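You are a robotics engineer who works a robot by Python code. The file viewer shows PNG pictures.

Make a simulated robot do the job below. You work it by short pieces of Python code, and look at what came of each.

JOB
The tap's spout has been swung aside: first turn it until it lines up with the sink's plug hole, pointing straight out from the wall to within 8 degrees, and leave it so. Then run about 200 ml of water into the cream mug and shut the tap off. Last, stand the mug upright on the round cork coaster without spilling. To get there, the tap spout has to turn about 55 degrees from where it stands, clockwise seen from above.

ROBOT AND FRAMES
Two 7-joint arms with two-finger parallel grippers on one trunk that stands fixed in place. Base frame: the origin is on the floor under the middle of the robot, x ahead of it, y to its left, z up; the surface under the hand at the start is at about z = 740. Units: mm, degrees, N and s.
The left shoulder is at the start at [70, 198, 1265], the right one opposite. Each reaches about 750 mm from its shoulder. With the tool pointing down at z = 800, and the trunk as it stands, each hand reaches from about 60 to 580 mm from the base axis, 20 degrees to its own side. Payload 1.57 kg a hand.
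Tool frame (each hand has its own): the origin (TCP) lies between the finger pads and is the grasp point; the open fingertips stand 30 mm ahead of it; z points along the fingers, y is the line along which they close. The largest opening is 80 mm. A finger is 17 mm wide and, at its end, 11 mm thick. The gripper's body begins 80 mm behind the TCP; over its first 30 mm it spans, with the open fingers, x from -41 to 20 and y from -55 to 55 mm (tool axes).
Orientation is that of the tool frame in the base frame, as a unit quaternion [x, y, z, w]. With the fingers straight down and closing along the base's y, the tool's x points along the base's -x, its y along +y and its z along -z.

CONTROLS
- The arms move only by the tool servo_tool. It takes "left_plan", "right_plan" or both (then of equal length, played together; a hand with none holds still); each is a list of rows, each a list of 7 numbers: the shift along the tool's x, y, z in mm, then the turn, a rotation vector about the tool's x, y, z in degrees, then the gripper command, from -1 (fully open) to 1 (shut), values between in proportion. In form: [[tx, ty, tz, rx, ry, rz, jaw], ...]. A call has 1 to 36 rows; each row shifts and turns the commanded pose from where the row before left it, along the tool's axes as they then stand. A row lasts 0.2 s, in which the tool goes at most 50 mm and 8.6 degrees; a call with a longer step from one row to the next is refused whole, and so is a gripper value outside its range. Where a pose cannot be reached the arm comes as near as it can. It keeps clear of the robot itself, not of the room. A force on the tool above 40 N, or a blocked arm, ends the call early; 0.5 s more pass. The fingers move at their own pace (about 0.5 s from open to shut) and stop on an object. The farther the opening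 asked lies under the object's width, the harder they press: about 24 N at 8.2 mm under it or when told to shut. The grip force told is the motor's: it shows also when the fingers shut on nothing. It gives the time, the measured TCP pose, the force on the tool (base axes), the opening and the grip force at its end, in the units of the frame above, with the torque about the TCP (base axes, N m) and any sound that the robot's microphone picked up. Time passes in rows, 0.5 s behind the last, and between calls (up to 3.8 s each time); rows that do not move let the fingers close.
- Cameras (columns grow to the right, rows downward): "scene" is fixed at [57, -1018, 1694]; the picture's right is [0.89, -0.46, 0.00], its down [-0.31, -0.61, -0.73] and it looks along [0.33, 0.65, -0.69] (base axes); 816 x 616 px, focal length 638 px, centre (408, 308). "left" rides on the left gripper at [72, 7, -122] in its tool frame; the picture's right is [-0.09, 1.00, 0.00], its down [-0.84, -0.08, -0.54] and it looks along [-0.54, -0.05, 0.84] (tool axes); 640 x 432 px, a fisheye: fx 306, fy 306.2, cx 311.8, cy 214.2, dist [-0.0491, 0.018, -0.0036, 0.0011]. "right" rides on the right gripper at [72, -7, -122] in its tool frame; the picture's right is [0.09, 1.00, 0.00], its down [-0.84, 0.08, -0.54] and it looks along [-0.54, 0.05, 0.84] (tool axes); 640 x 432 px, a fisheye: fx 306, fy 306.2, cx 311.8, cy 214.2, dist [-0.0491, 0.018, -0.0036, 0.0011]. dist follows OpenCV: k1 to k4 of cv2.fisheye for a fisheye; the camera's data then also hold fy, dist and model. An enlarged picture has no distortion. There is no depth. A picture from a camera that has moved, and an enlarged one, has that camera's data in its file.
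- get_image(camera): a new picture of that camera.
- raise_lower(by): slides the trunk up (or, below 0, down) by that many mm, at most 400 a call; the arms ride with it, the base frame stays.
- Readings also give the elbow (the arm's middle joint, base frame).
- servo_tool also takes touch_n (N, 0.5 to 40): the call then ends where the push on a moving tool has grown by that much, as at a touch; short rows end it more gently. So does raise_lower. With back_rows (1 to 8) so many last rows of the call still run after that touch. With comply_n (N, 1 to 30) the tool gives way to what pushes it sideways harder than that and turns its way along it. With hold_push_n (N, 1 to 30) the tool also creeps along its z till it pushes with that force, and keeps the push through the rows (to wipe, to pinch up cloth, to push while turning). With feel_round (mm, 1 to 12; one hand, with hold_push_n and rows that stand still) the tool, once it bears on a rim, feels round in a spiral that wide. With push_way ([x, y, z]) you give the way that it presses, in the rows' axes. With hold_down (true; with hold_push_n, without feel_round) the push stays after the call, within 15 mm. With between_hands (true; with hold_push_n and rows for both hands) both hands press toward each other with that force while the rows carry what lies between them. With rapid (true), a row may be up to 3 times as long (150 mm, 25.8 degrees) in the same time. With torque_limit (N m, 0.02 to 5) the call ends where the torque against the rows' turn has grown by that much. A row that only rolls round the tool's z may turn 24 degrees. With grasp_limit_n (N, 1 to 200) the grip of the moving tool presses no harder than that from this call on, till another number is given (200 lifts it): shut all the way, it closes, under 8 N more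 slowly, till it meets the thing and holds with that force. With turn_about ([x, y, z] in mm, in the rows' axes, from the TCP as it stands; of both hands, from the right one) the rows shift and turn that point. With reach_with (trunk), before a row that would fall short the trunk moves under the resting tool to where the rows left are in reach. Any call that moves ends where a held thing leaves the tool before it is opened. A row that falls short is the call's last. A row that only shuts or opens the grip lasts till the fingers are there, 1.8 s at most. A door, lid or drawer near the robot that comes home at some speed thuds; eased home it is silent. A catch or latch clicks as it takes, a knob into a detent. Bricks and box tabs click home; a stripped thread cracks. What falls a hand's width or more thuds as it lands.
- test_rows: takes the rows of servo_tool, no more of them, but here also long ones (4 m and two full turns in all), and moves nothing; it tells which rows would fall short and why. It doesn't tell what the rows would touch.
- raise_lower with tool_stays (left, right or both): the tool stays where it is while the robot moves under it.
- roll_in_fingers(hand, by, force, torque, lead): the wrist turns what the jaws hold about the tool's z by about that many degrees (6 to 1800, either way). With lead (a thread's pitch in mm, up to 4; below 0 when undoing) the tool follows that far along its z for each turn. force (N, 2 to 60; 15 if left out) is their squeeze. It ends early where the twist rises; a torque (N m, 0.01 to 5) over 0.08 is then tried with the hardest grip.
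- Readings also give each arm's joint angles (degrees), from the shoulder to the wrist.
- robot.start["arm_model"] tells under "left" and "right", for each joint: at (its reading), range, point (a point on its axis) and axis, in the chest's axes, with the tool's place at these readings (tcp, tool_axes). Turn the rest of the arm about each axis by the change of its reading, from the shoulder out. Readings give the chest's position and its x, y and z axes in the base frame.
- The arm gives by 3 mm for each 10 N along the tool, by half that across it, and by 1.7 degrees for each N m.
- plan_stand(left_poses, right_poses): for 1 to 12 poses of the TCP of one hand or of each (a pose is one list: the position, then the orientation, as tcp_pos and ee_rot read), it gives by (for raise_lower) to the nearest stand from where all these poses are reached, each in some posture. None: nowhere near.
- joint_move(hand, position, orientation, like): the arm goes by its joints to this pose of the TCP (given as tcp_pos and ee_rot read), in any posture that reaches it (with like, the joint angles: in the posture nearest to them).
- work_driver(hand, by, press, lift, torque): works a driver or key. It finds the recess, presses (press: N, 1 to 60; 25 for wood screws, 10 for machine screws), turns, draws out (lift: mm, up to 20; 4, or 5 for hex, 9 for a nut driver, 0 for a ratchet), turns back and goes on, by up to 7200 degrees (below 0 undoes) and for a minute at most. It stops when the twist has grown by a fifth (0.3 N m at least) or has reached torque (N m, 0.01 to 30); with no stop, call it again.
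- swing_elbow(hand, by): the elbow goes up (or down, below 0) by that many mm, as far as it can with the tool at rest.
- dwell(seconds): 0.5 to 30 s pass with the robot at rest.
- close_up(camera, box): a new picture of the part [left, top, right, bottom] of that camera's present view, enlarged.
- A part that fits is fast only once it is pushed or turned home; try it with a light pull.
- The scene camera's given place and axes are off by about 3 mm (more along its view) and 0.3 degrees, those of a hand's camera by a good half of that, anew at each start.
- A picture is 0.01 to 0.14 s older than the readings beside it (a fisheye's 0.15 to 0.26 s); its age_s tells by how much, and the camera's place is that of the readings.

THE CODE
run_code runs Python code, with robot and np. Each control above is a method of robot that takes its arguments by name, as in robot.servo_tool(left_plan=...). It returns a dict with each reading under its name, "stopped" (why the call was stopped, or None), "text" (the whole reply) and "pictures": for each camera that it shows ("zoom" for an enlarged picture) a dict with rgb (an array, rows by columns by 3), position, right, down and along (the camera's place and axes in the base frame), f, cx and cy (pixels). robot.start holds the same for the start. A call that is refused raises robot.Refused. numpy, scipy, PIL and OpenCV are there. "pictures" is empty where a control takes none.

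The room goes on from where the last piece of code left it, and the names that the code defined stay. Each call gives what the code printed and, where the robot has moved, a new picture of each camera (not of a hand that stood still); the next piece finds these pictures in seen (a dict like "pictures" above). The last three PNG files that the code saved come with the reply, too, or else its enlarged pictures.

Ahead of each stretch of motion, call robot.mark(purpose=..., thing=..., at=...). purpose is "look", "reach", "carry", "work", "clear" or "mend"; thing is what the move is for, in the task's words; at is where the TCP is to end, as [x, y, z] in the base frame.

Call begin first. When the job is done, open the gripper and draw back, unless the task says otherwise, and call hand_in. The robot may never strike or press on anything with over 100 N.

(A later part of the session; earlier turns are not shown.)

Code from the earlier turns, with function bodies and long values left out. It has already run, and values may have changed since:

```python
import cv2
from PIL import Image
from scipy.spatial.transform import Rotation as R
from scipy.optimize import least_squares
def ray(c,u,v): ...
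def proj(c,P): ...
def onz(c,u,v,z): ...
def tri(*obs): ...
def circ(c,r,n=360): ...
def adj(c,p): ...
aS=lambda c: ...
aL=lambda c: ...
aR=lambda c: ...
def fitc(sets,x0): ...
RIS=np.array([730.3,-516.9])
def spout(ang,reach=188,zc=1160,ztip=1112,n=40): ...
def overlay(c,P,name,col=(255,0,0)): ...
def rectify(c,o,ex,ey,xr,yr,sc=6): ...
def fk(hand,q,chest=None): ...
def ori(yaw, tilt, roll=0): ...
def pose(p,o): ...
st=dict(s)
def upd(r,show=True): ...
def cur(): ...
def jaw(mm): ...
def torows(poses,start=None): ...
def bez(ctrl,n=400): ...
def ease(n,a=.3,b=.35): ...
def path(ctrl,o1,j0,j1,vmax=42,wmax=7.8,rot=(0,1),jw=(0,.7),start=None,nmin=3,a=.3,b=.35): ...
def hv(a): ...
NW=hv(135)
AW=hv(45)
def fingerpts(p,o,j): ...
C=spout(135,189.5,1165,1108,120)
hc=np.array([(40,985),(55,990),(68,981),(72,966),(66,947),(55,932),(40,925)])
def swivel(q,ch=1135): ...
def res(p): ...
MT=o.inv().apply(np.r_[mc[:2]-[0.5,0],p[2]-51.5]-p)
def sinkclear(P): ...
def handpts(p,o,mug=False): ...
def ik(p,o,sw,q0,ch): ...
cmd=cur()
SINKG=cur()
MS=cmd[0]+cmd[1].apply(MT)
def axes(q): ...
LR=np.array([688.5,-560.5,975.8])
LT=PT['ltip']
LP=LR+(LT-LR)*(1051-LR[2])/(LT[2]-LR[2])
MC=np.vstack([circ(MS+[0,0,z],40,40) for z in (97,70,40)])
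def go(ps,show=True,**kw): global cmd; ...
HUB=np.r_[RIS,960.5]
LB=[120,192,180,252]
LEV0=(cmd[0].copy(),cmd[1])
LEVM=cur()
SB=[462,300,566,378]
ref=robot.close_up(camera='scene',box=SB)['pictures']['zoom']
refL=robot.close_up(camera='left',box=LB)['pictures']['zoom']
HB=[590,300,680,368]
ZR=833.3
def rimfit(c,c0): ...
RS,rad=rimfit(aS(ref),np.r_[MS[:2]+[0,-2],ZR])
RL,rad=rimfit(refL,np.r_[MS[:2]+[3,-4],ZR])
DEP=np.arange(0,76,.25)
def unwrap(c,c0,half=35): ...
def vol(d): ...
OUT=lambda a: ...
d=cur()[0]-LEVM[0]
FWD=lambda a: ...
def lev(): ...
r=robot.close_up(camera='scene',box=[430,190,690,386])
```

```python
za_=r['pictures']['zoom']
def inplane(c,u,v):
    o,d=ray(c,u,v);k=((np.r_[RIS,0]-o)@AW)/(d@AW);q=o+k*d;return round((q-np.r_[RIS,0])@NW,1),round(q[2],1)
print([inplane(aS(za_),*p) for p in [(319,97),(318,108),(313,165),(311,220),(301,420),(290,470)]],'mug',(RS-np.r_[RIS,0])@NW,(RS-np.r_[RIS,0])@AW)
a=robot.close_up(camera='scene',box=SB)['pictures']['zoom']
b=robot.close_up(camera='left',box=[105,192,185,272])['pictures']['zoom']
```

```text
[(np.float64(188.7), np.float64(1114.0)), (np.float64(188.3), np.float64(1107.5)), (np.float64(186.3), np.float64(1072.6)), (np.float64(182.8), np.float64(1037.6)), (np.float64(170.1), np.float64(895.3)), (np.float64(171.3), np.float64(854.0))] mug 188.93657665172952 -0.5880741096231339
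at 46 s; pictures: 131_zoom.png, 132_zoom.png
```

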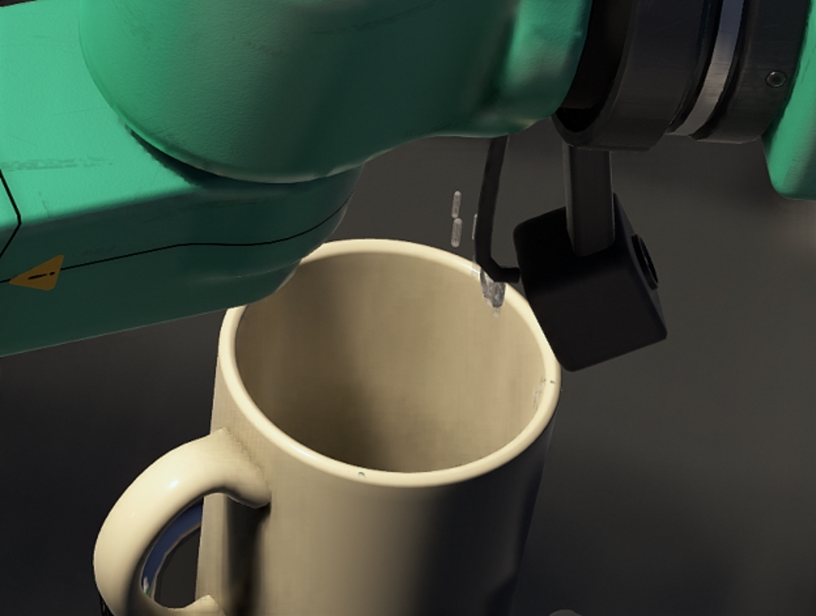

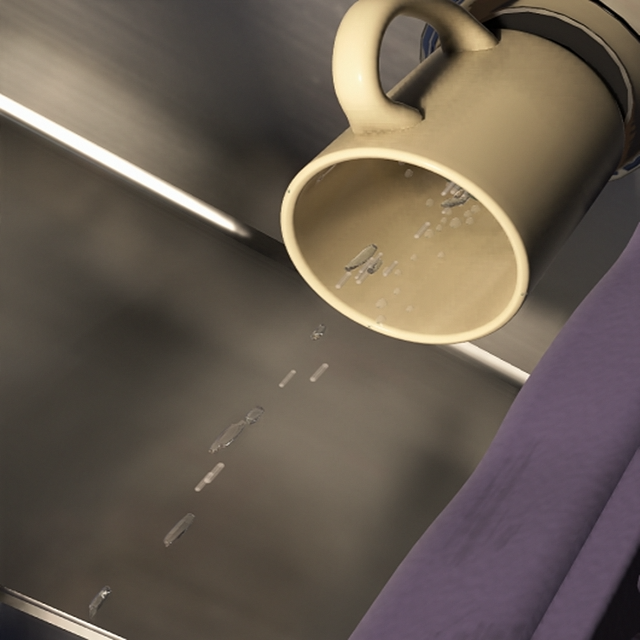

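```python
LOG=[]
def look(sec):
    r=upd(robot.dwell(seconds=sec),False)
    a=robot.close_up(camera='scene',box=SB)['pictures']['zoom']
    b=robot.close_up(camera='left',box=LB)['pictures']['zoom']
    LOG.append((st['time_s'],a,b));lev()
    return a,b
def show():
    t,a,b=LOG[-1]
    rl,_=rimfit(b,RL)
    im=np.hstack([unwrap(aS(ref),RS),unwrap(aS(a),RS),unwrap(refL,RL),unwrap(b,rl)]);im=cv2.resize(im,None,fx=1.6,fy=2)
    for d in range(10,75,10):
        cv2.line(im,(0,d*8),(25,d*8),(255,0,0));cv2.line(im,(435,d*8),(462,d*8),(255,0,0));cv2.putText(im,f'{d}: {vol(d):.0f}',(28,d*8+4),0,.45,(255,255,255))
    Image.fromarray(a['rgb']).save('o1.png');Image.fromarray(b['rgb']).save('o2.png');Image.fromarray(im).save('o3.png')
look(2);show()
```

```text
t 52.5 moved out 0.8 fwd 8.6 z -0.8 angle 5.2
at 54 s; pictures: scene, o1.png, o2.png, o3.png
```

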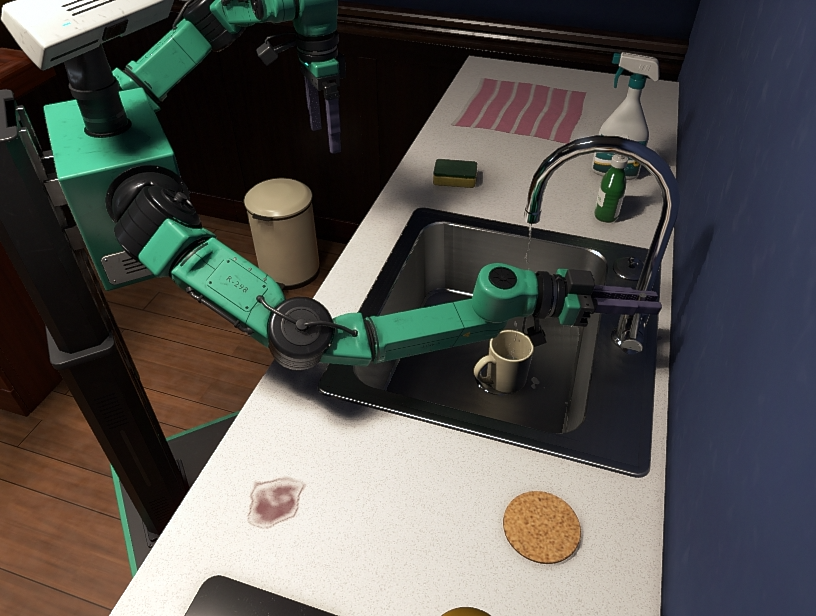

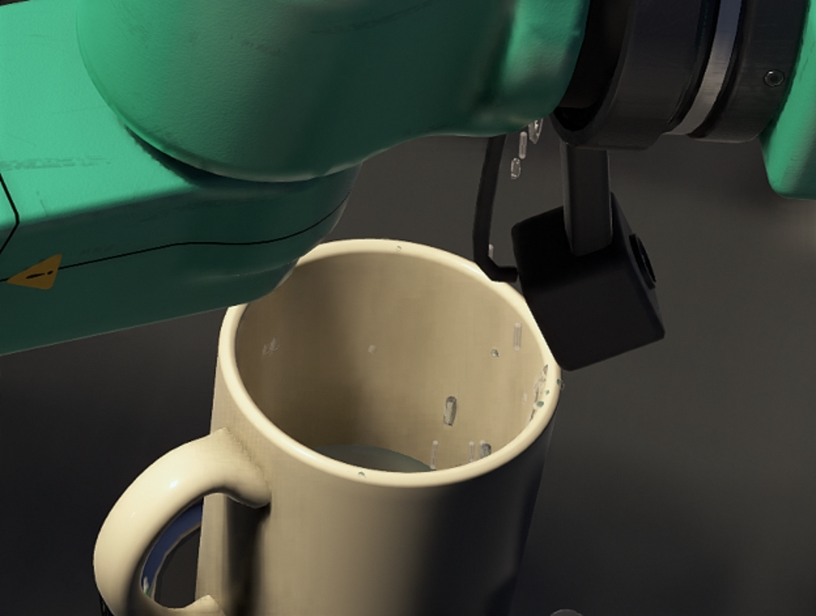

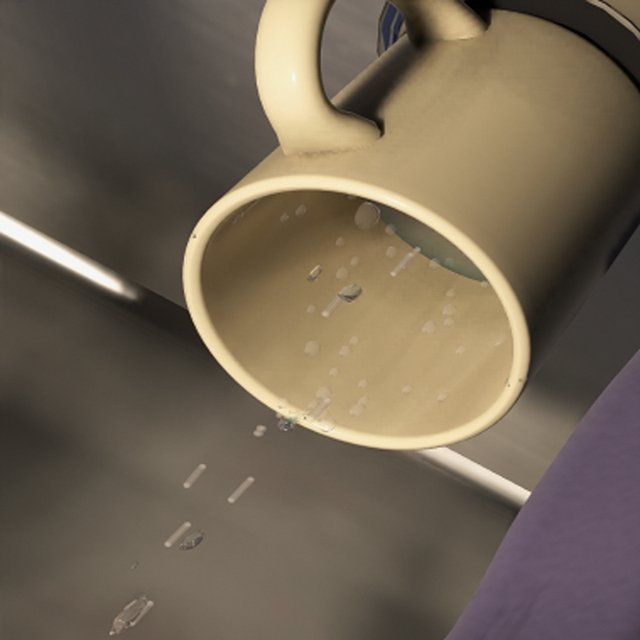

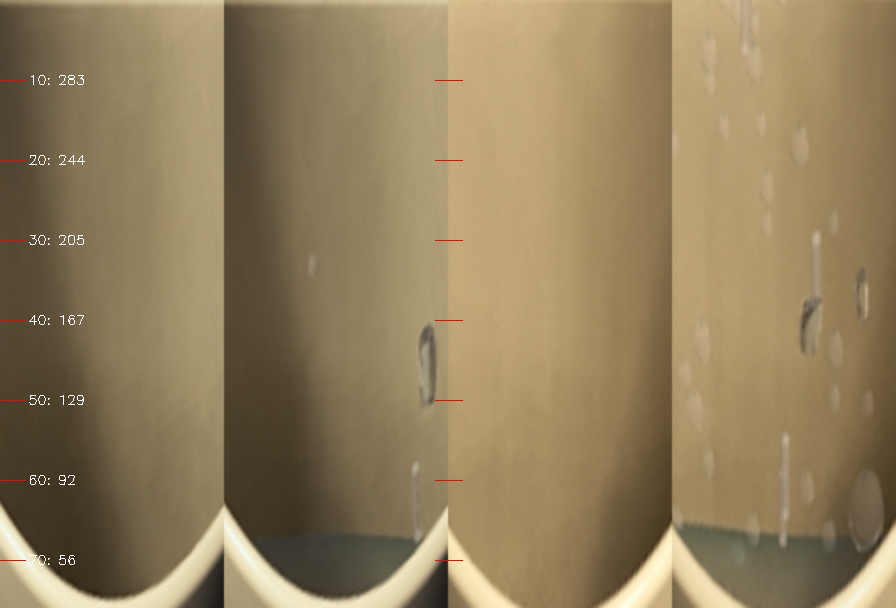

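```python
def level(c,c0):
    U=unwrap(c,c0,15).astype(float)+1;g=np.median((U[...,1]+U[...,2])/U[...,0],axis=1)
    k=8;sc=np.array([g[i:i+k].mean()-g[i-k:i].mean() if 16<i<280 else 0 for i in range(len(g))]);i=sc.argmax();return DEP[i],sc[i]
d,q=level(aS(LOG[-1][1]),RS);print(d,q,vol(d))
TV=[(LOG[-1][0],vol(d))];rate=5.0;wait=1.0;good=abs(d-66.6)<2
while good:
    r=upd(robot.dwell(seconds=wait),False)
    a=robot.close_up(camera='scene',box=SB)['pictures']['zoom']
    d,q=level(aS(a),RS);v=vol(d);TV.append((st['time_s'],v))
    rate=np.polyfit(*np.array(TV[-4:]).T,1)[0];print(st['time_s'],d,round(q,2),round(v),round(rate,2))
    if q<.08 or not 2<rate<15 or st['time_s']>90: print('doubt');break
    left=(200-v)/rate-1.5
    if left<4.5:
        if left>.5: upd(robot.dwell(seconds=float(left)),False)
        break
    wait=float(min(5,left-3))
if good:
    robot.mark(purpose='work',thing="tap's lever",at=list(map(float,FWD(0)[0])))
    r=go([FWD(a) for a in (4,1.8,0,-1.2,-2)]);lev()
    a=robot.close_up(camera='scene',box=[430,190,690,386])['pictures']['zoom']
    a=robot.close_up(camera='scene',box=SB)['pictures']['zoom'];d,q=level(aS(a),RS);print('scene',d,q,vol(d))
    b=robot.close_up(camera='left',box=LB)['pictures']['zoom'];d,q=level(b,rimfit(b,RL)[0]);print('left',d,q,vol(d))
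```

```text
66.75 0.2873510031135529 67.92498023948048
59.8 57.0 0.28 103 4.85
65.8 46.75 0.27 141 5.49
71.8 38.75 0.28 171 5.44
time_s: 78.2
right_tcp_pos: [676.1, -559.1, 1054.2]
right_ee_rot: [0.203, 0.759, -0.114, 0.608]
right_ft_force: [-4.4, 9.3, 0.4]
right_torque: [-0.17, 0.08, 0.04]
right_opening: 11.4
right_grasp_force: 11.6
right_joint angles: [54.6, 55.8, -50.4, 57.0, 7.9, -22.8, 68.8]
right_elbow: [206.6, -393.3, 1077.9]
right joints allow a turn about the tool's z of: [270.0, -340.0]
trunk travel left (down, up): [-730.0, 210.0]
chest position: [4.0, 0.5, 1156.3]
pose error [-3.73  2.03 -0.91] [ 0.04 -0.15 -0.08]
t 78.2 moved out 1.2 fwd 0.8 z -0.7 angle 0.5
scene 30.0 0.3021366591450936 204.7604957450617
left 29.5 0.2654793584162274 206.6881749272627
at 78 s; pictures: scene, right, 145_zoom.png, 146_zoom.png, 147_zoom.png
```

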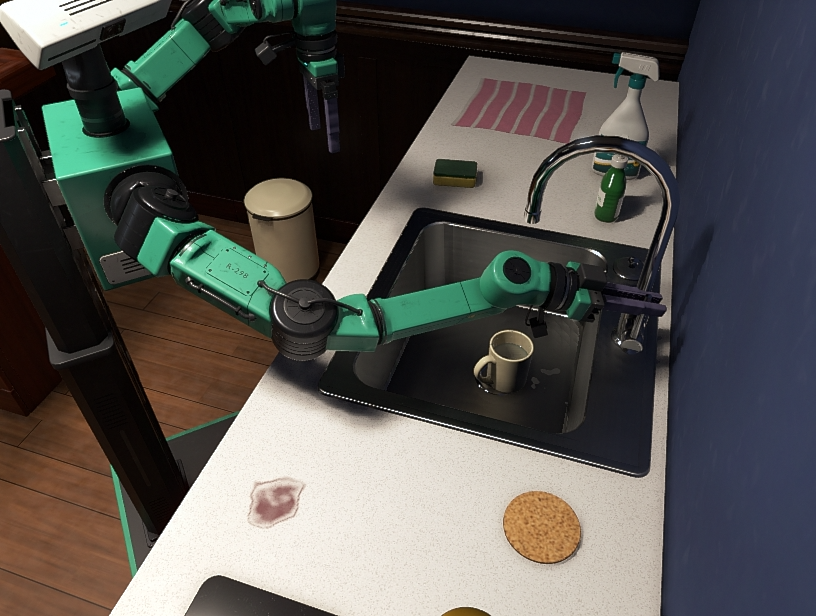

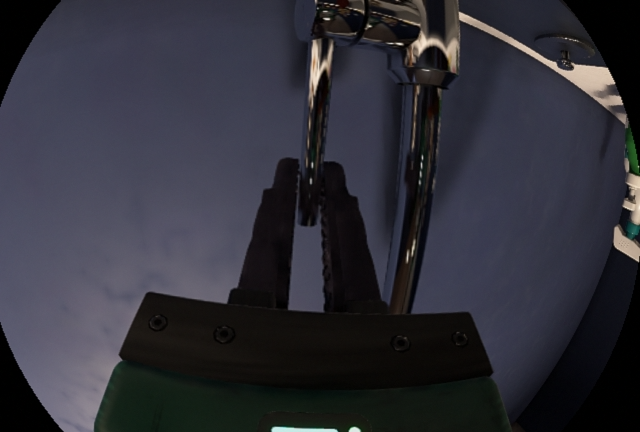

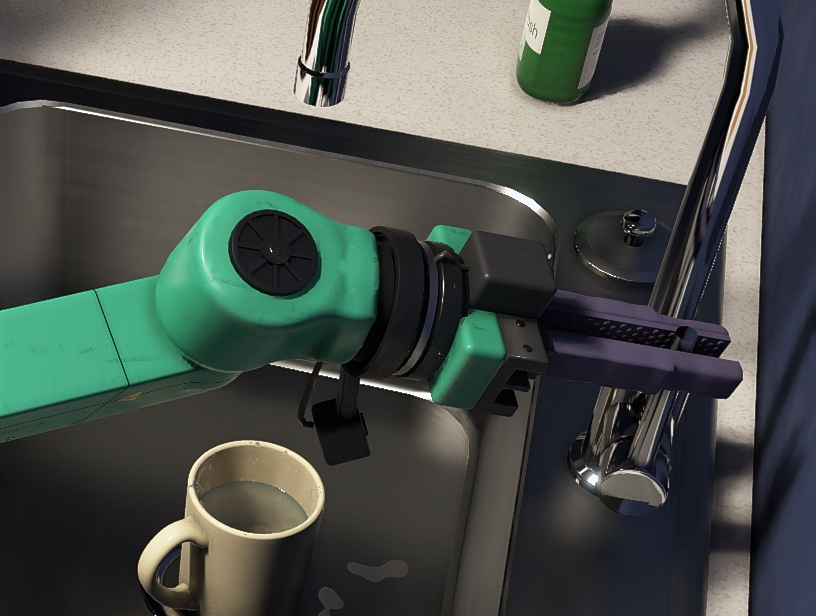

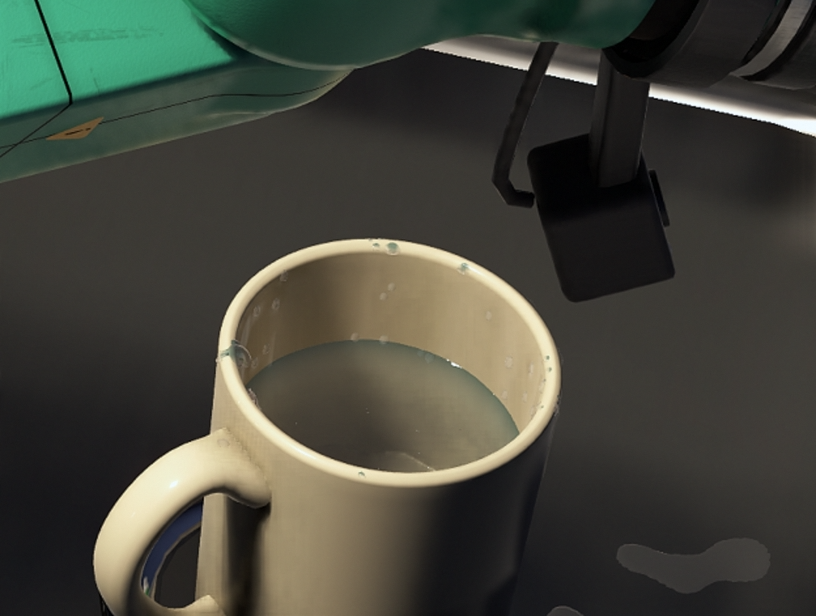

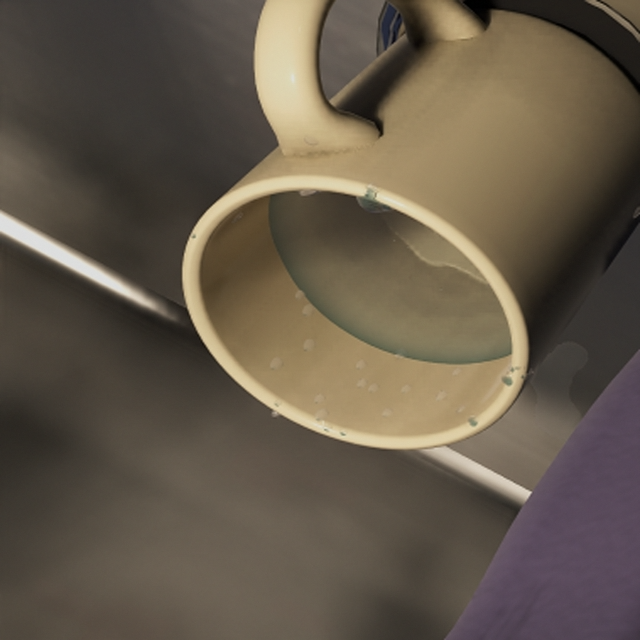

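```python
def armpts(q,ch):
    _,_,pts=fk('right',q,ch);A=axes(q);W=pts[5];E=pts[3];f=A[4]*np.sign(A[4]@(W-E));b=np.cross(f,A[5]);P=[]
    for k in np.arange(-35,200,15):
        for x in(-35,-95):
            for y in(-33,33):P.append(W-k*f+x*A[5]+y*b)
    e1=np.cross(A[3],f)
    for t in np.linspace(0,2*np.pi,12):
        for x in(-60,60):P.append(E+x*A[3]+50*(np.cos(t)*f+np.sin(t)*e1))
    return np.array(P)
MS=np.r_[RS[:2],736.9]
og=SINKG[1];SG2=SINKG[0]+np.r_[RS[:2]-(SINKG[0]+og.apply(MT))[:2],0]*[1,.5,0];zg=og.apply([0,0,1]);print(SG2)
PRE=SG2-80*zg
p,o=cmd;zt=o.apply([0,0,1])
ps=path([p-210*zt,[478,-450,1020],PRE-110*zg,PRE],og,jaw(30),jaw(44),rot=(.15,.9),jw=(.25,.9),start=cmd)
print(len(ps),robot.test_rows(right_plan=torows(ps+[(SG2,og,0)],cmd))['text'])
print(np.round([sinkclear(handpts(q[0],q[1])) for q in ps]))
print(np.round([np.min(np.linalg.norm(np.vstack([handpts(q[0],q[1])[:16],fingerpts(*q)])[:,None]-C[None],axis=2))-12 for q in ps]))
LC=np.array([LR+(LT-LR)*k for k in np.linspace(0,1,30)])
print(np.round([np.min(np.linalg.norm(fingerpts(*q)[:,None]-LC[None],axis=2))-6 for q in ps]))
print(np.round([np.min(np.linalg.norm(fingerpts(*q)[:,None]-MC[None],axis=2)) for q in ps]))
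print(swivel(st['right_joint angles'],1156))
for sw in (20,35,50,70,90):
    q=np.array(st['right_joint angles']);cl=[]
    for a,b,_ in ps+[(SG2,og,0)]:
        q,c_=ik(a,b,sw,q,1156);cl.append(sinkclear(armpts(q,1156)))
    print(sw,np.round(cl),np.round(q),swivel(q,1156)[2])
```

```text
[ 527.93 -382.55  788.2 ]
14 every row is in reach
[103. 117. 115. 114. 116. 117. 112. 101.  84.  66.  52.  43.  43.  44.]
[ 22.  27.  47.  61.  69.  86. 101. 116. 128. 141. 147. 154. 159. 161.]
[  9.   9.  25.  60. 100. 138. 172. 199. 218. 235. 248. 253. 254. 254.]
[247. 247. 245. 235. 221. 204. 182. 156. 129. 101.  74.  55.  46.  44.]
(np.float64(58.257411072841805), np.float64(102.69258022648657), array([ 209.23, -392.21, 1080.16]))
20 [  53.   38.   17.    3. -135. -168. -199. -211. -222. -228. -226. -232.
 -235. -235. -221.] [ 16.  24.   1.  86.  25. -77.  -3.] [ 158.13 -300.69  945.15]
35 [  61.   48.   30.   18.   13.    8.    2. -216. -221. -222. -216. -220.
 -222. -222. -217.] [ 14.  34.  -8.  87.  33. -72.   6.] [ 148.01 -335.86  961.91]
50 [  81.   69.   55.   49.   45.   42.   37.   30.   23.   18.   15.   10.
    7.    7. -170.] [ 15.  45. -19.  89.  41. -67.  14.] [ 143.72 -367.41  986.79]
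70 [112. 110. 105. 106. 109. 109. 105.  99.  92.  85.  77.  68.  64.  63.
  30.] [ 23.  58. -37.  90.  51. -57.  23.] [ 147.56 -399.98 1029.59]
90 [117. 118. 119. 132. 151. 166. 169. 163. 152. 136. 121.  97.  83.  80.
  34.] [ 225.  113. -250.   91.   59.  -46.   32.] [ 161.79 -418.03 1078.52]
at 78 s; pictures: scene
```

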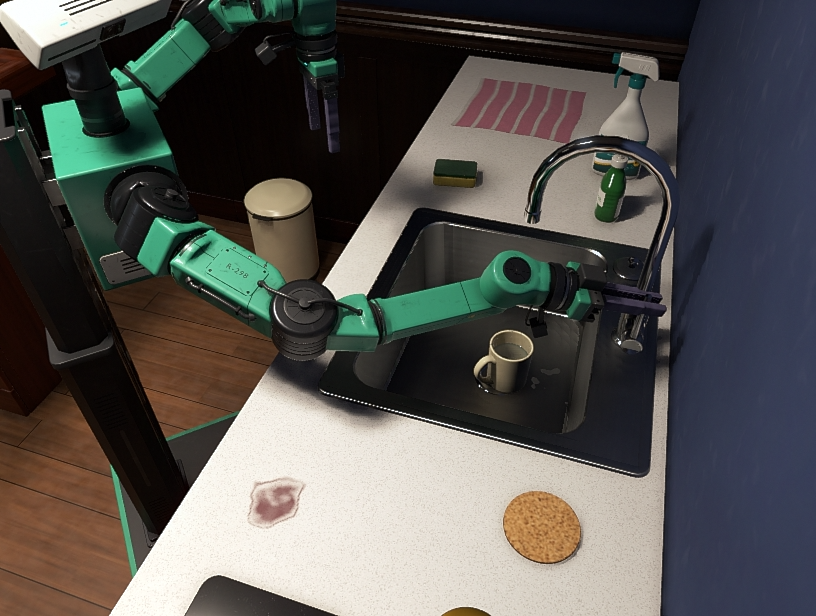

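```python
robot.mark(purpose='clear',thing="tap's lever",at=list(map(float,cmd[0])))
r=go([(cmd[0],cmd[1],jaw(30))],False);print(st['right_opening'],st['right_ft_force'],cur()[1].inv().apply(LP-cur()[0]))
PRE=SG2-165*zg
p,o=cmd;zt=o.apply([0,0,1])
ps=path([p-190*zt,PRE-85*zg+[35,-15,0],PRE],og,jaw(30),jaw(44),rot=(.17,1),jw=(.25,.9),start=cmd)
t=robot.test_rows(right_plan=torows(ps+[(SG2,og,0)],cmd))['text'];print(len(ps),t)
c1=np.round([sinkclear(handpts(q[0],q[1])) for q in ps])
c2=np.round([np.min(np.linalg.norm(np.vstack([handpts(q[0],q[1])[:16],fingerpts(*q)])[:,None]-C[None],axis=2))-12 for q in ps])
c3=np.round([np.min(np.linalg.norm(fingerpts(*q)[:,None]-LC[None],axis=2))-6 for q in ps]);print(c1,c2,c3)
if t.startswith('every') and c1.min()>30 and c2.min()>15 and c3.min()>7:
    robot.mark(purpose='reach',thing='cream mug',at=list(map(float,SG2)))
    r=go(ps,grasp_limit_n=200);print(swivel(st['right_joint angles'],1156),sinkclear(armpts(st['right_joint angles'],1156)))
    zc2=robot.close_up(camera='scene',box=[590,280,680,365])['pictures']['zoom']
```

```text
30.7 [0.9, 0.6, -0.7] [ 0.37 -1.12 10.9 ]
13 every row is in reach
[103. 117. 115. 116. 119. 123. 125. 123. 115. 102.  90.  82.  80.] [ 22.  27.  45.  58.  61.  73.  85. 106. 121. 134. 144. 149. 151.] [  9.   8.  23.  56.  91. 125. 159. 190. 216. 235. 248. 254. 256.]
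time_s: 83.5
right_tcp_pos: [457.8, -382.6, 938.2]
right_ee_rot: [0.008, 0.975, 0.005, 0.222]
right_ft_force: [0.6, -0.5, 0.1]
right_torque: [-0.03, 0.01, 0.01]
right_opening: 43.5
right_grasp_force: 0.0
right_joint angles: [27.3, 98.6, -39.4, 124.3, 74.6, -54.0, 37.0]
right_elbow: [78.3, -448.0, 1182.6]
right joints allow a turn about the tool's z of: [130.0, -210.0]
trunk travel left (down, up): [-730.0, 210.0]
chest position: [3.0, -2.1, 1154.9]
pose error [-0.21  0.13  0.54] [ 0.6  -0.58 -0.57]
(np.float64(100.55521580631115), np.float64(210.11603663775543), array([  79.82, -447.11, 1184.65])) 154.77423733956675
at 83 s; pictures: scene, right, 154_zoom.png
```

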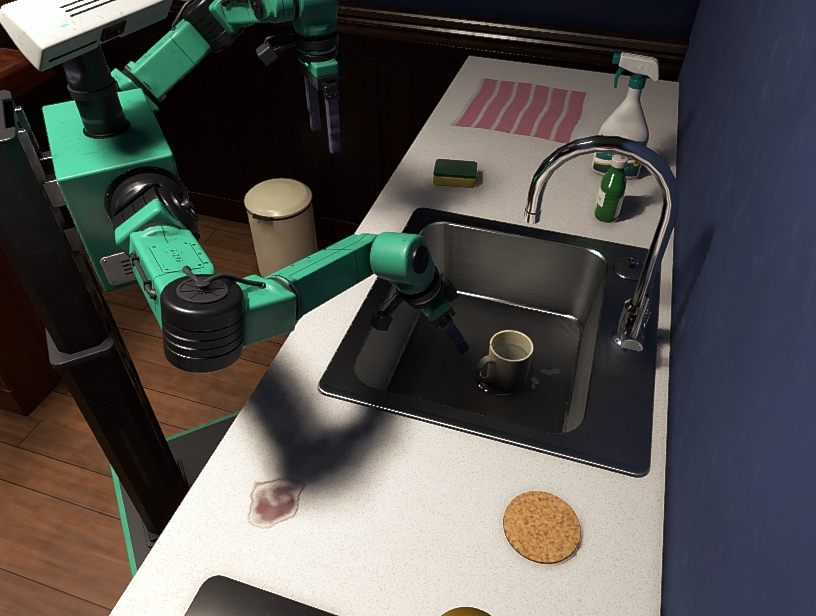

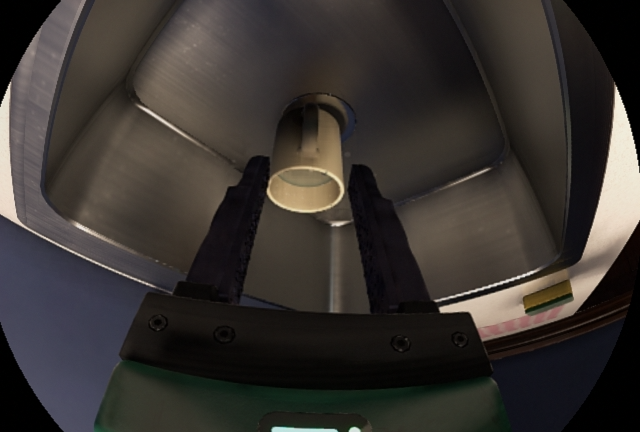

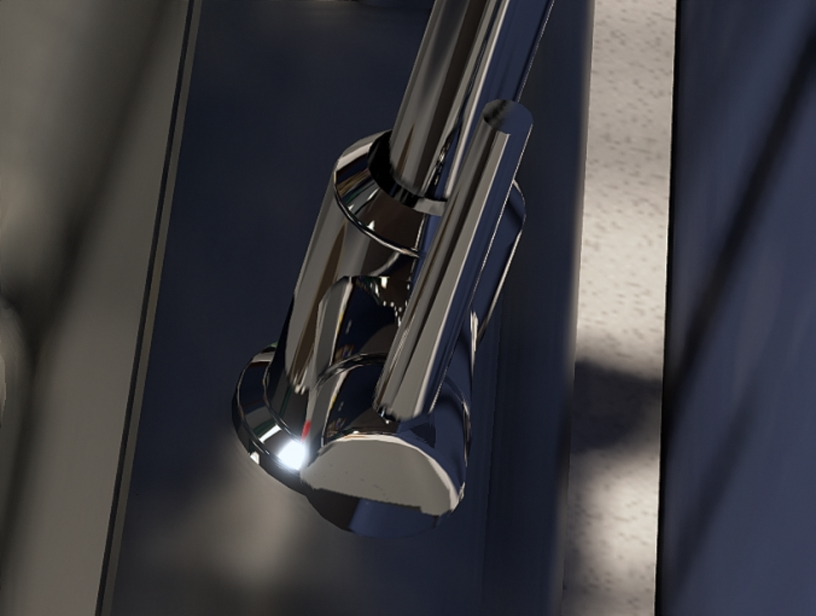

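```python
zm2=robot.close_up(camera='right',box=[245,90,375,220])['pictures']['zoom']
hd=(SG2-MS)*[1,1,0];hd/=np.linalg.norm(hd)
overlay(zm2,np.vstack([circ(RS,39.8,90)]+[np.r_[MS[:2],z-170.2]+rr*hd for rr,z in hc]),'o1.png')
ps=path([SG2],og,jaw(44),jaw(32),vmax=34,b=.5)
t=robot.test_rows(right_plan=torows(ps,cmd))['text'];print(len(ps),t)
if t.startswith('every'):
    r=go(ps);print(swivel(st['right_joint angles'],1156),sinkclear(armpts(st['right_joint angles'],1156)))
    Image.fromarray(robot.close_up(camera='left',box=[125,170,200,245])['pictures']['zoom']['rgb']).save('o2.png')
```

```text
8 every row is in reach
time_s: 85.5
right_tcp_pos: [528.0, -381.1, 789.4]
right_ee_rot: [0.006, 0.975, 0.007, 0.22]
right_ft_force: [-0.7, 0.0, -0.7]
right_torque: [0.01, -0.01, 0.03]
right_opening: 31.5
right_grasp_force: 0.0
right_joint angles: [27.6, 62.9, -46.1, 92.4, 53.8, -53.0, 27.6]
right_elbow: [149.1, -414.2, 1049.8]
right joints allow a turn about the tool's z of: [230.0, -210.0]
trunk travel left (down, up): [-730.0, 210.0]
chest position: [3.4, -2.1, 1154.9]
pose error [0.07 1.45 1.2 ] [ 0.77 -0.36 -0.3 ]
(np.float64(77.57053597335113), np.float64(158.8594345218407), array([ 148.24, -410.93, 1049.48])) 35.33578153336335
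at 85 s; pictures: scene, right, o1.png, o2.png
```

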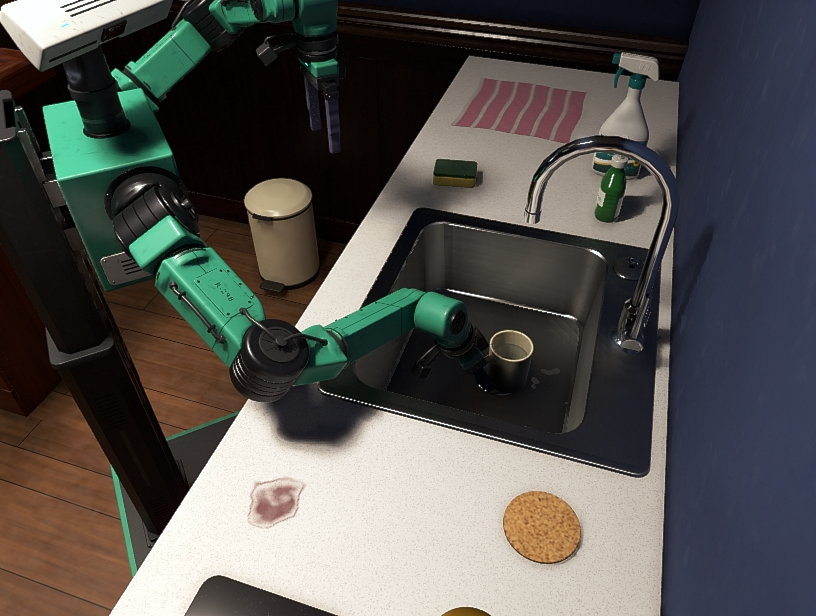

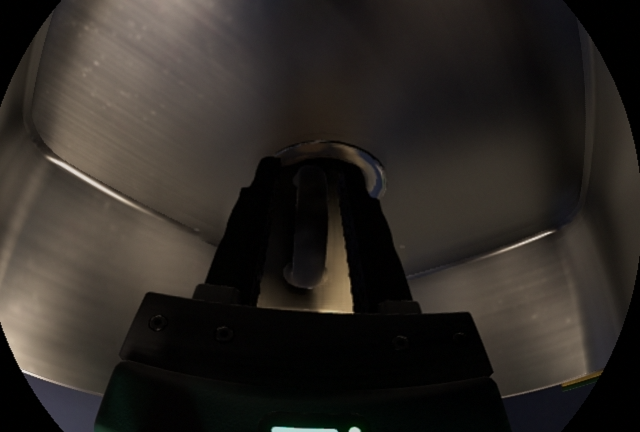

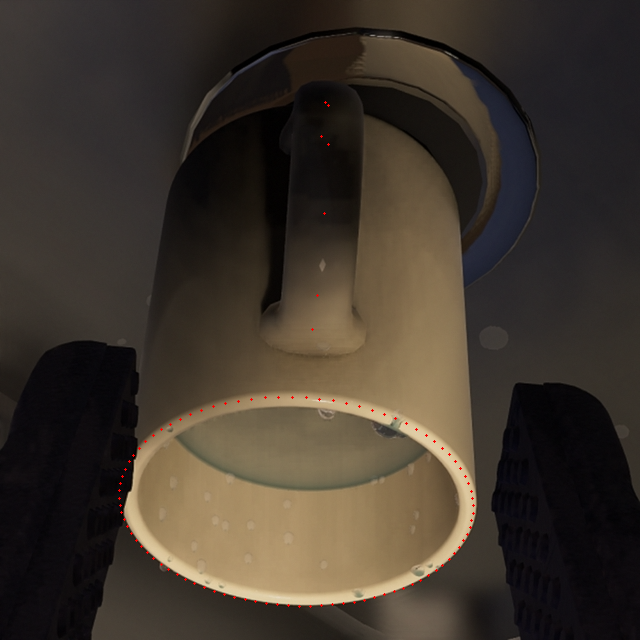

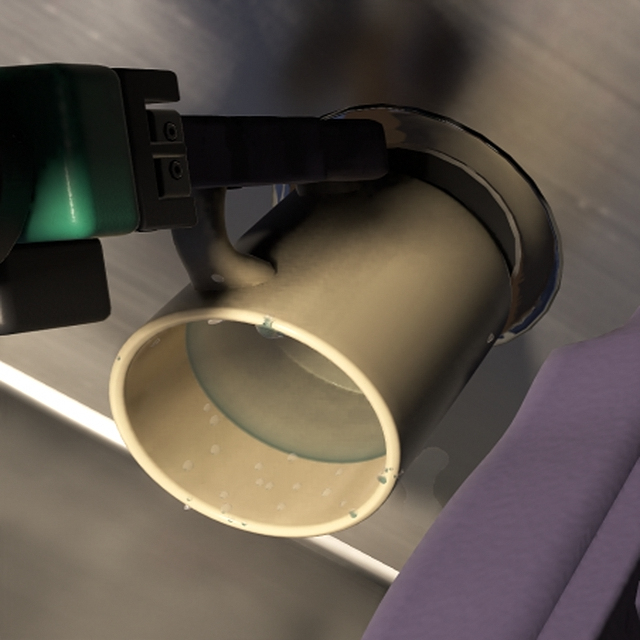

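```python
r=go([(cmd[0],cmd[1],jaw(20)),(cmd[0],cmd[1],1)],False);print(st['right_opening'],st['right_grasp_force'],st['right_ft_force'])
p,o=cur();MT=o.inv().apply(MS-p);print(MT)
COAST=np.array([399.9,-730.4,913.0])
oc=R.from_euler('z',-48,degrees=True)*og;CG=COAST-oc.apply(MT);print(CG)
if 12<st['right_opening']<17 and st['right_grasp_force']>20:
    robot.mark(purpose='carry',thing='cream mug',at=list(map(float,CG)))
    r=go(path([cmd[0]+[-6,-6,55]],og,1,1,vmax=15,a=.45,b=.45),False)
    r=upd(robot.dwell(seconds=1.5))
    p,o=cur();b=p+o.apply(MT)
    a=robot.close_up(camera='scene',box=[455,295,575,390])['pictures']['zoom'];overlay(aS(a),np.vstack([circ(b+[0,0,96.4],39.8,90),circ(b+[0,0,3],37,90)]),'o1.png')
    a=robot.close_up(camera='left',box=[90,180,180,270])['pictures']['zoom'];overlay(a,np.vstack([circ(b+RL-RS+[0,0,96.4],39.8,90),circ(b+RL-RS+[0,0,3],37,90),circ(b+RL-RS+[0,0,66.6],35,90)]),'o2.png')
```

```text
14.1 23.7 [0.2, 1.0, -0.4]
[-38.56  -1.99  75.92]
[ 356.55 -679.16  965.44]
time_s: 89.7
right_tcp_pos: [522.6, -388.2, 841.6]
right_ee_rot: [0.008, 0.975, 0.007, 0.222]
right_ft_force: [0.2, -0.3, -1.9]
right_mean force: [0.39, -0.23, -2.42]
right_torque: [-0.07, 0.09, -0.03]
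right_opening: 14.0
right_grasp_force: 23.8
right_joint angles: [28.4, 69.9, -42.4, 100.2, 59.1, -57.9, 28.4]
right_elbow: [138.0, -428.1, 1072.6]
trunk travel left (down, up): [-730.0, 210.0]
chest position: [3.4, -2.8, 1154.8]
at 92 s; pictures: scene, right, o1.png, o2.png
```

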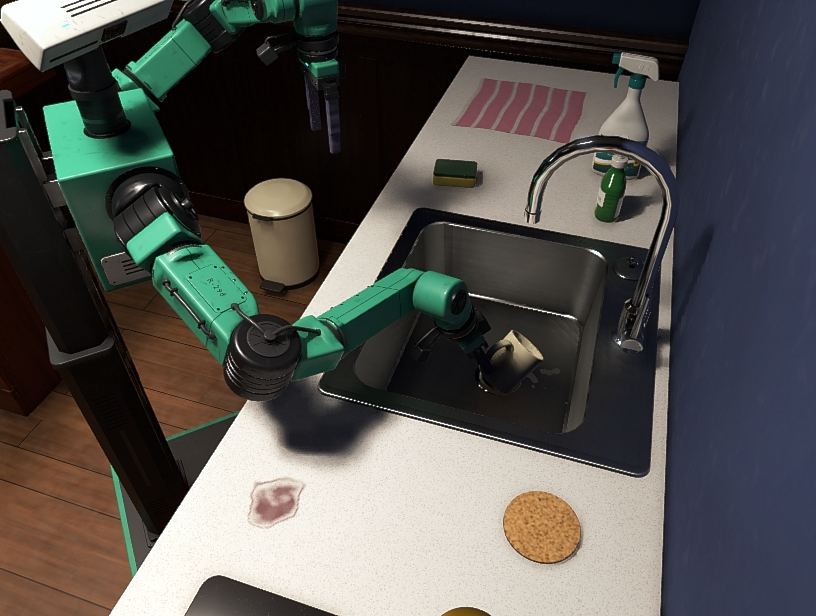

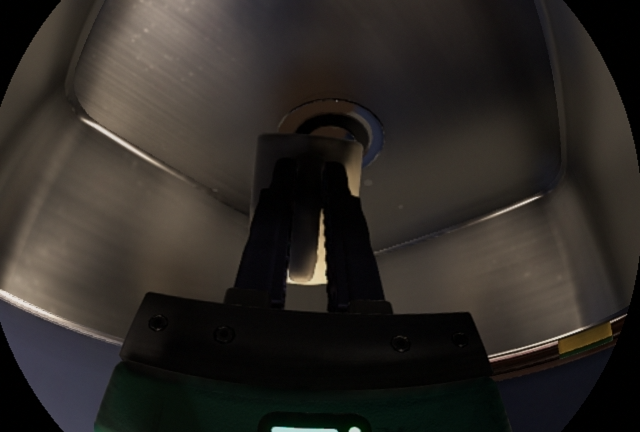

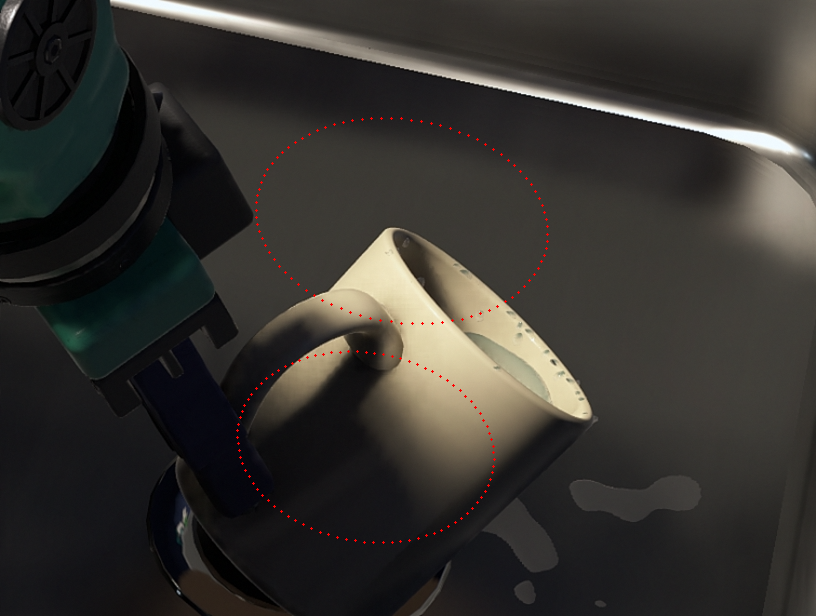

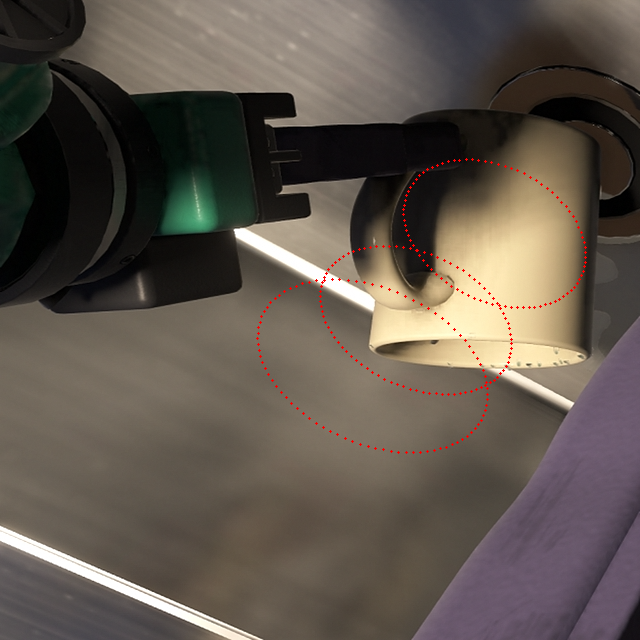

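```python
t1=robot.close_up(camera='scene',box=[455,315,575,410])['pictures']['zoom']
t2=robot.close_up(camera='left',box=[90,180,180,270])['pictures']['zoom']
t3=robot.close_up(camera='right',box=[210,90,410,290])['pictures']['zoom']
def mugpts(x):
    Rr=R.from_euler('yz',[x[3],x[4]],degrees=True);b=np.array(x[:3])
    return b+Rr.apply(circ([0,0,95],39.8,360)),b+Rr.apply(circ([0,0,2],36.5,360)),b+Rr.apply([[-rr,0,z-907] for rr,z in hc])
dv=-20*616/95
o_s=[(388,229+dv),(592,418+dv),(583,422+dv),(480,277+dv),(560,360+dv)];o_l=[(369,346),(589,350),(490,367),(480,335)]
def res(x):
    rim=mugpts(x)[0];o=[]
    for c,pts,off in((aS(t1),o_s,0),(t2,o_l,RL-RS)):
        uv=proj(c,rim+off);o+=[np.min(np.linalg.norm(uv-q,axis=1)) for q in pts]
    return o+[x[4]/1.]
f=least_squares(res,[566,-388,757,35,.1],diff_step=1e-3);print(f.x,np.array(f.fun));MX=f.x
rim,bot,hh=mugpts(MX);P=np.vstack([rim[::4],bot[::4],hh]);print('lowest',bot[bot[:,2].argmin()],'handle in tool',cur()[1].inv().apply(hh-cur()[0]))
def bright(c):c=dict(c);c['rgb']=(255*(c['rgb']/255.)**.5).astype(np.uint8);return c
overlay(bright(aS(t1)),P,'o1.png');overlay(bright(t2),P+RL-RS,'o2.png');overlay(bright(t3),P,'o3.png')
```

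```text
[ 561.12 -389.73  758.49   42.92   -1.93] [ 0.65  1.3   0.6   3.47  0.24  1.8   2.94  2.05  1.   -1.93]
lowest [ 589.2  -390.67  735.1 ] handle in tool [[-56.76  -1.53  25.84]
 [-55.94  -1.13  10.05]
 [-42.81  -0.76   1.25]
 [-27.39  -0.62   3.01]
 [-11.89  -0.75  15.54]
 [ -1.95  -1.02  31.26]
 [ -0.92  -1.42  47.77]]
at 98 s; pictures: o1.png, o2.png, o3.png
```

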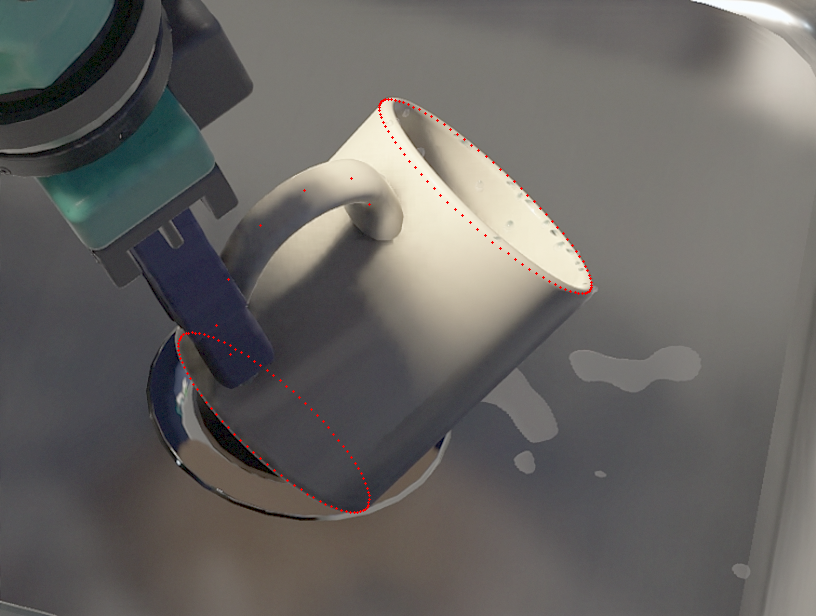

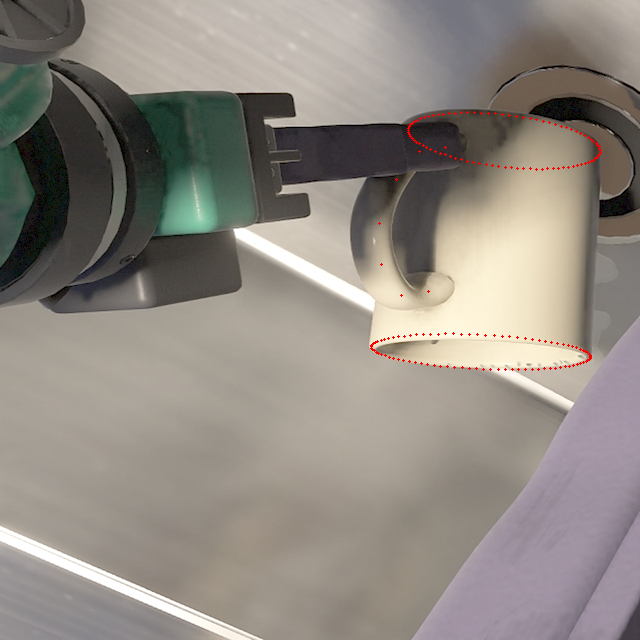

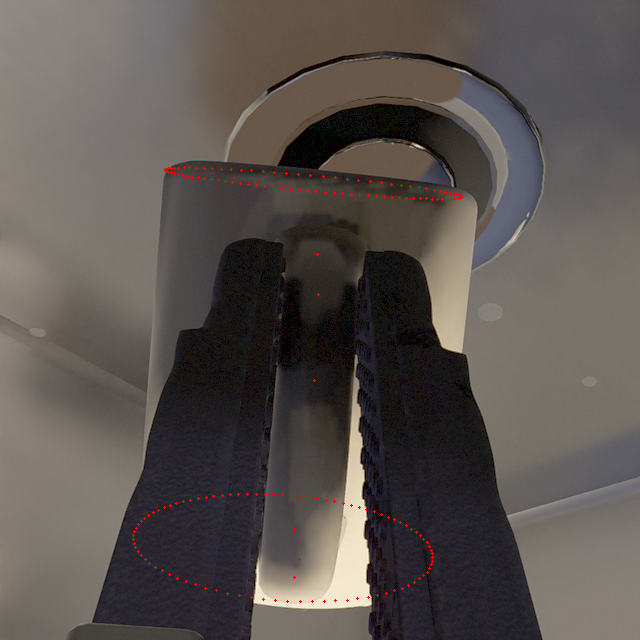

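```python
p,o=cmd
E=np.array([500,-388.5,SG2[2]+0.5])
ps=path([p+[-26,0,-17],E+[-4,0,14],E],og,1,1,vmax=5,a=.3,b=.35)
print(len(ps),robot.test_rows(right_plan=torows(ps,cmd))['text'])
c1=min(sinkclear(handpts(q[0],q[1])) for q in ps)
q,_=ik(E,og,75,np.array(st['right_joint angles']),1155);c2=sinkclear(armpts(q,1155));print(c1,c2)
if c1>15 and c2>12:
    robot.mark(purpose='mend',thing='cream mug',at=list(map(float,E)))
    r=go(ps,touch_n=12)
    r=upd(robot.dwell(seconds=1),False);print(st['right_mean force'])
    t1=robot.close_up(camera='scene',box=[440,315,560,410])['pictures']['zoom']
    t2=robot.close_up(camera='left',box=[115,160,205,250])['pictures']['zoom']
```

```text
18 every row is in reach
20.84064927407968 24.608273847005407
time_s: 101.6
right_tcp_pos: [500.5, -385.9, 788.7]
right_ee_rot: [0.007, 0.974, 0.003, 0.224]
right_ft_force: [-1.4, 0.2, 3.5]
right_torque: [-0.17, -0.11, -0.04]
right_opening: 14.0
right_grasp_force: 24.3
right_joint angles: [20.7, 69.9, -44.7, 99.8, 52.6, -48.9, 32.5]
right_elbow: [126.9, -423.9, 1066.5]
right joints allow a turn about the tool's z of: [240.0, -210.0]
trunk travel left (down, up): [-730.0, 210.0]
chest position: [2.1, -1.0, 1155.1]
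pose error [0.5 2.6 0. ] [ 0.35 -0.83 -0.51]
[-1.13, 0.18, 3.36]
at 103 s; pictures: scene, right, 173_zoom.png, 174_zoom.png
```

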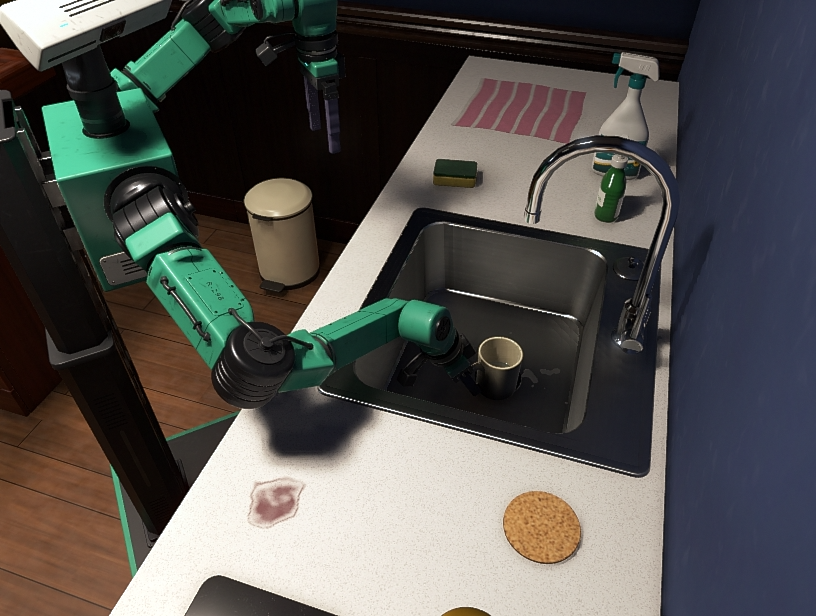

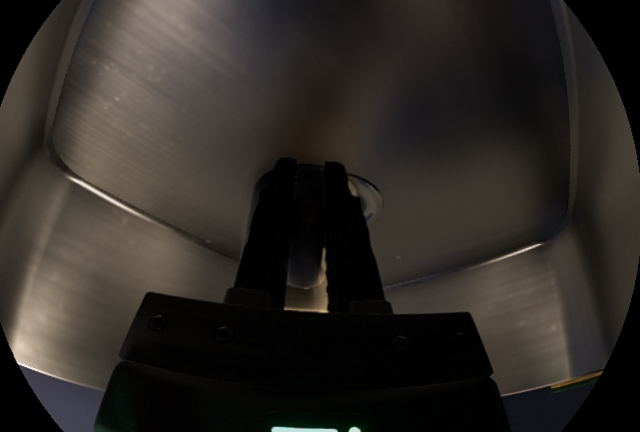

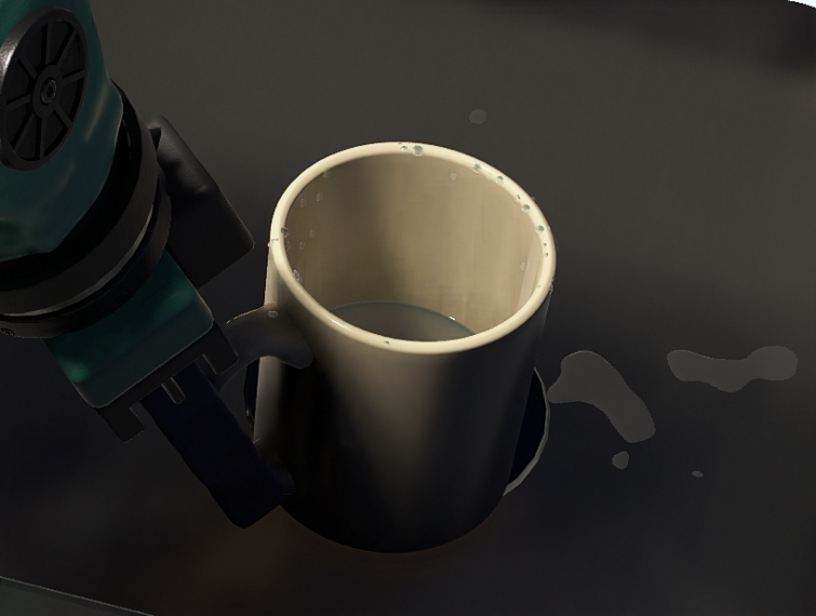

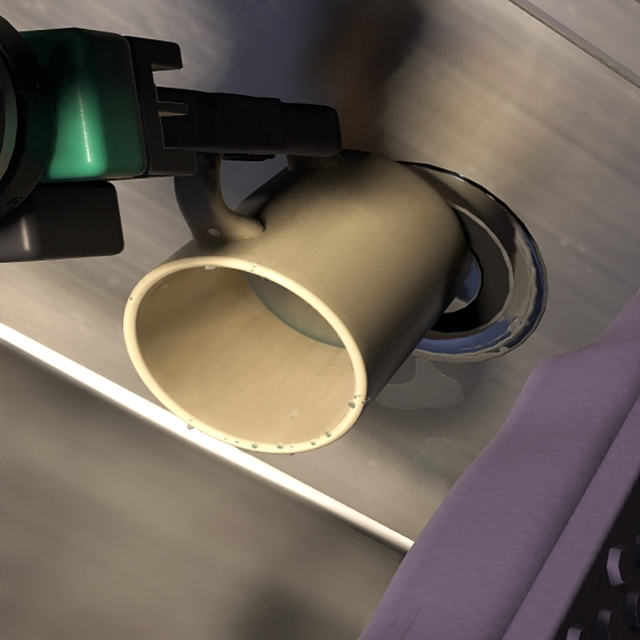

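```python
p,o=cur();c_,rad=rimfit(aS(t1),np.r_[(p+o.apply(MT))[:2],ZR]);d,q=level(aS(t1),c_);print(c_,rad,d,vol(d))
tgt=np.r_[RIS,0]+173*NW;dv=(tgt-c_)*[1,1,0];print(tgt,dv)
E=cmd[0]+dv+[0,0,1.2]
ps=path([cmd[0]+[0,0,3]+dv*.1,E],og,1,1,vmax=7)
t=robot.test_rows(right_plan=torows(ps,cmd))['text'];print(len(ps),t)
if t.startswith('every') and abs(rad-40)<1:
    robot.mark(purpose='mend',thing='cream mug',at=list(map(float,E)))
    r=go(ps,touch_n=10)
    a=robot.close_up(camera='scene',box=SB)['pictures']['zoom']
    RS2,rad=rimfit(aS(a),np.r_[tgt[:2],ZR]);d,q=level(aS(a),RS2);print(RS2,rad,d,vol(d))
```

```text
[ 568.34 -389.6   833.3 ] 40.229886560943996 61.5 86.89301179719152
[ 607.97 -394.57    0.  ] [39.63 -4.97 -0.  ]
8 every row is in reach
time_s: 104.9
right_tcp_pos: [541.0, -392.2, 789.9]
right_ee_rot: [0.008, 0.975, 0.005, 0.223]
right_ft_force: [-1.8, -1.3, 0.7]
right_torque: [-0.23, 0.03, -0.12]
right_opening: 14.0
right_grasp_force: 23.4
right_joint angles: [30.9, 60.5, -47.4, 87.4, 54.8, -53.0, 24.7]
right_elbow: [156.0, -405.9, 1044.8]
right joints allow a turn about the tool's z of: [220.0, -200.0]
trunk travel left (down, up): [-730.0, 210.0]
chest position: [2.4, -1.8, 1156.0]
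pose error [ 1.37  1.27 -0.  ] [ 0.6  -0.7  -0.57]
[ 609.31 -395.82  833.3 ] 40.211378911664376 61.0 88.70947345125333
at 105 s; pictures: scene, right, 178_zoom.png
```

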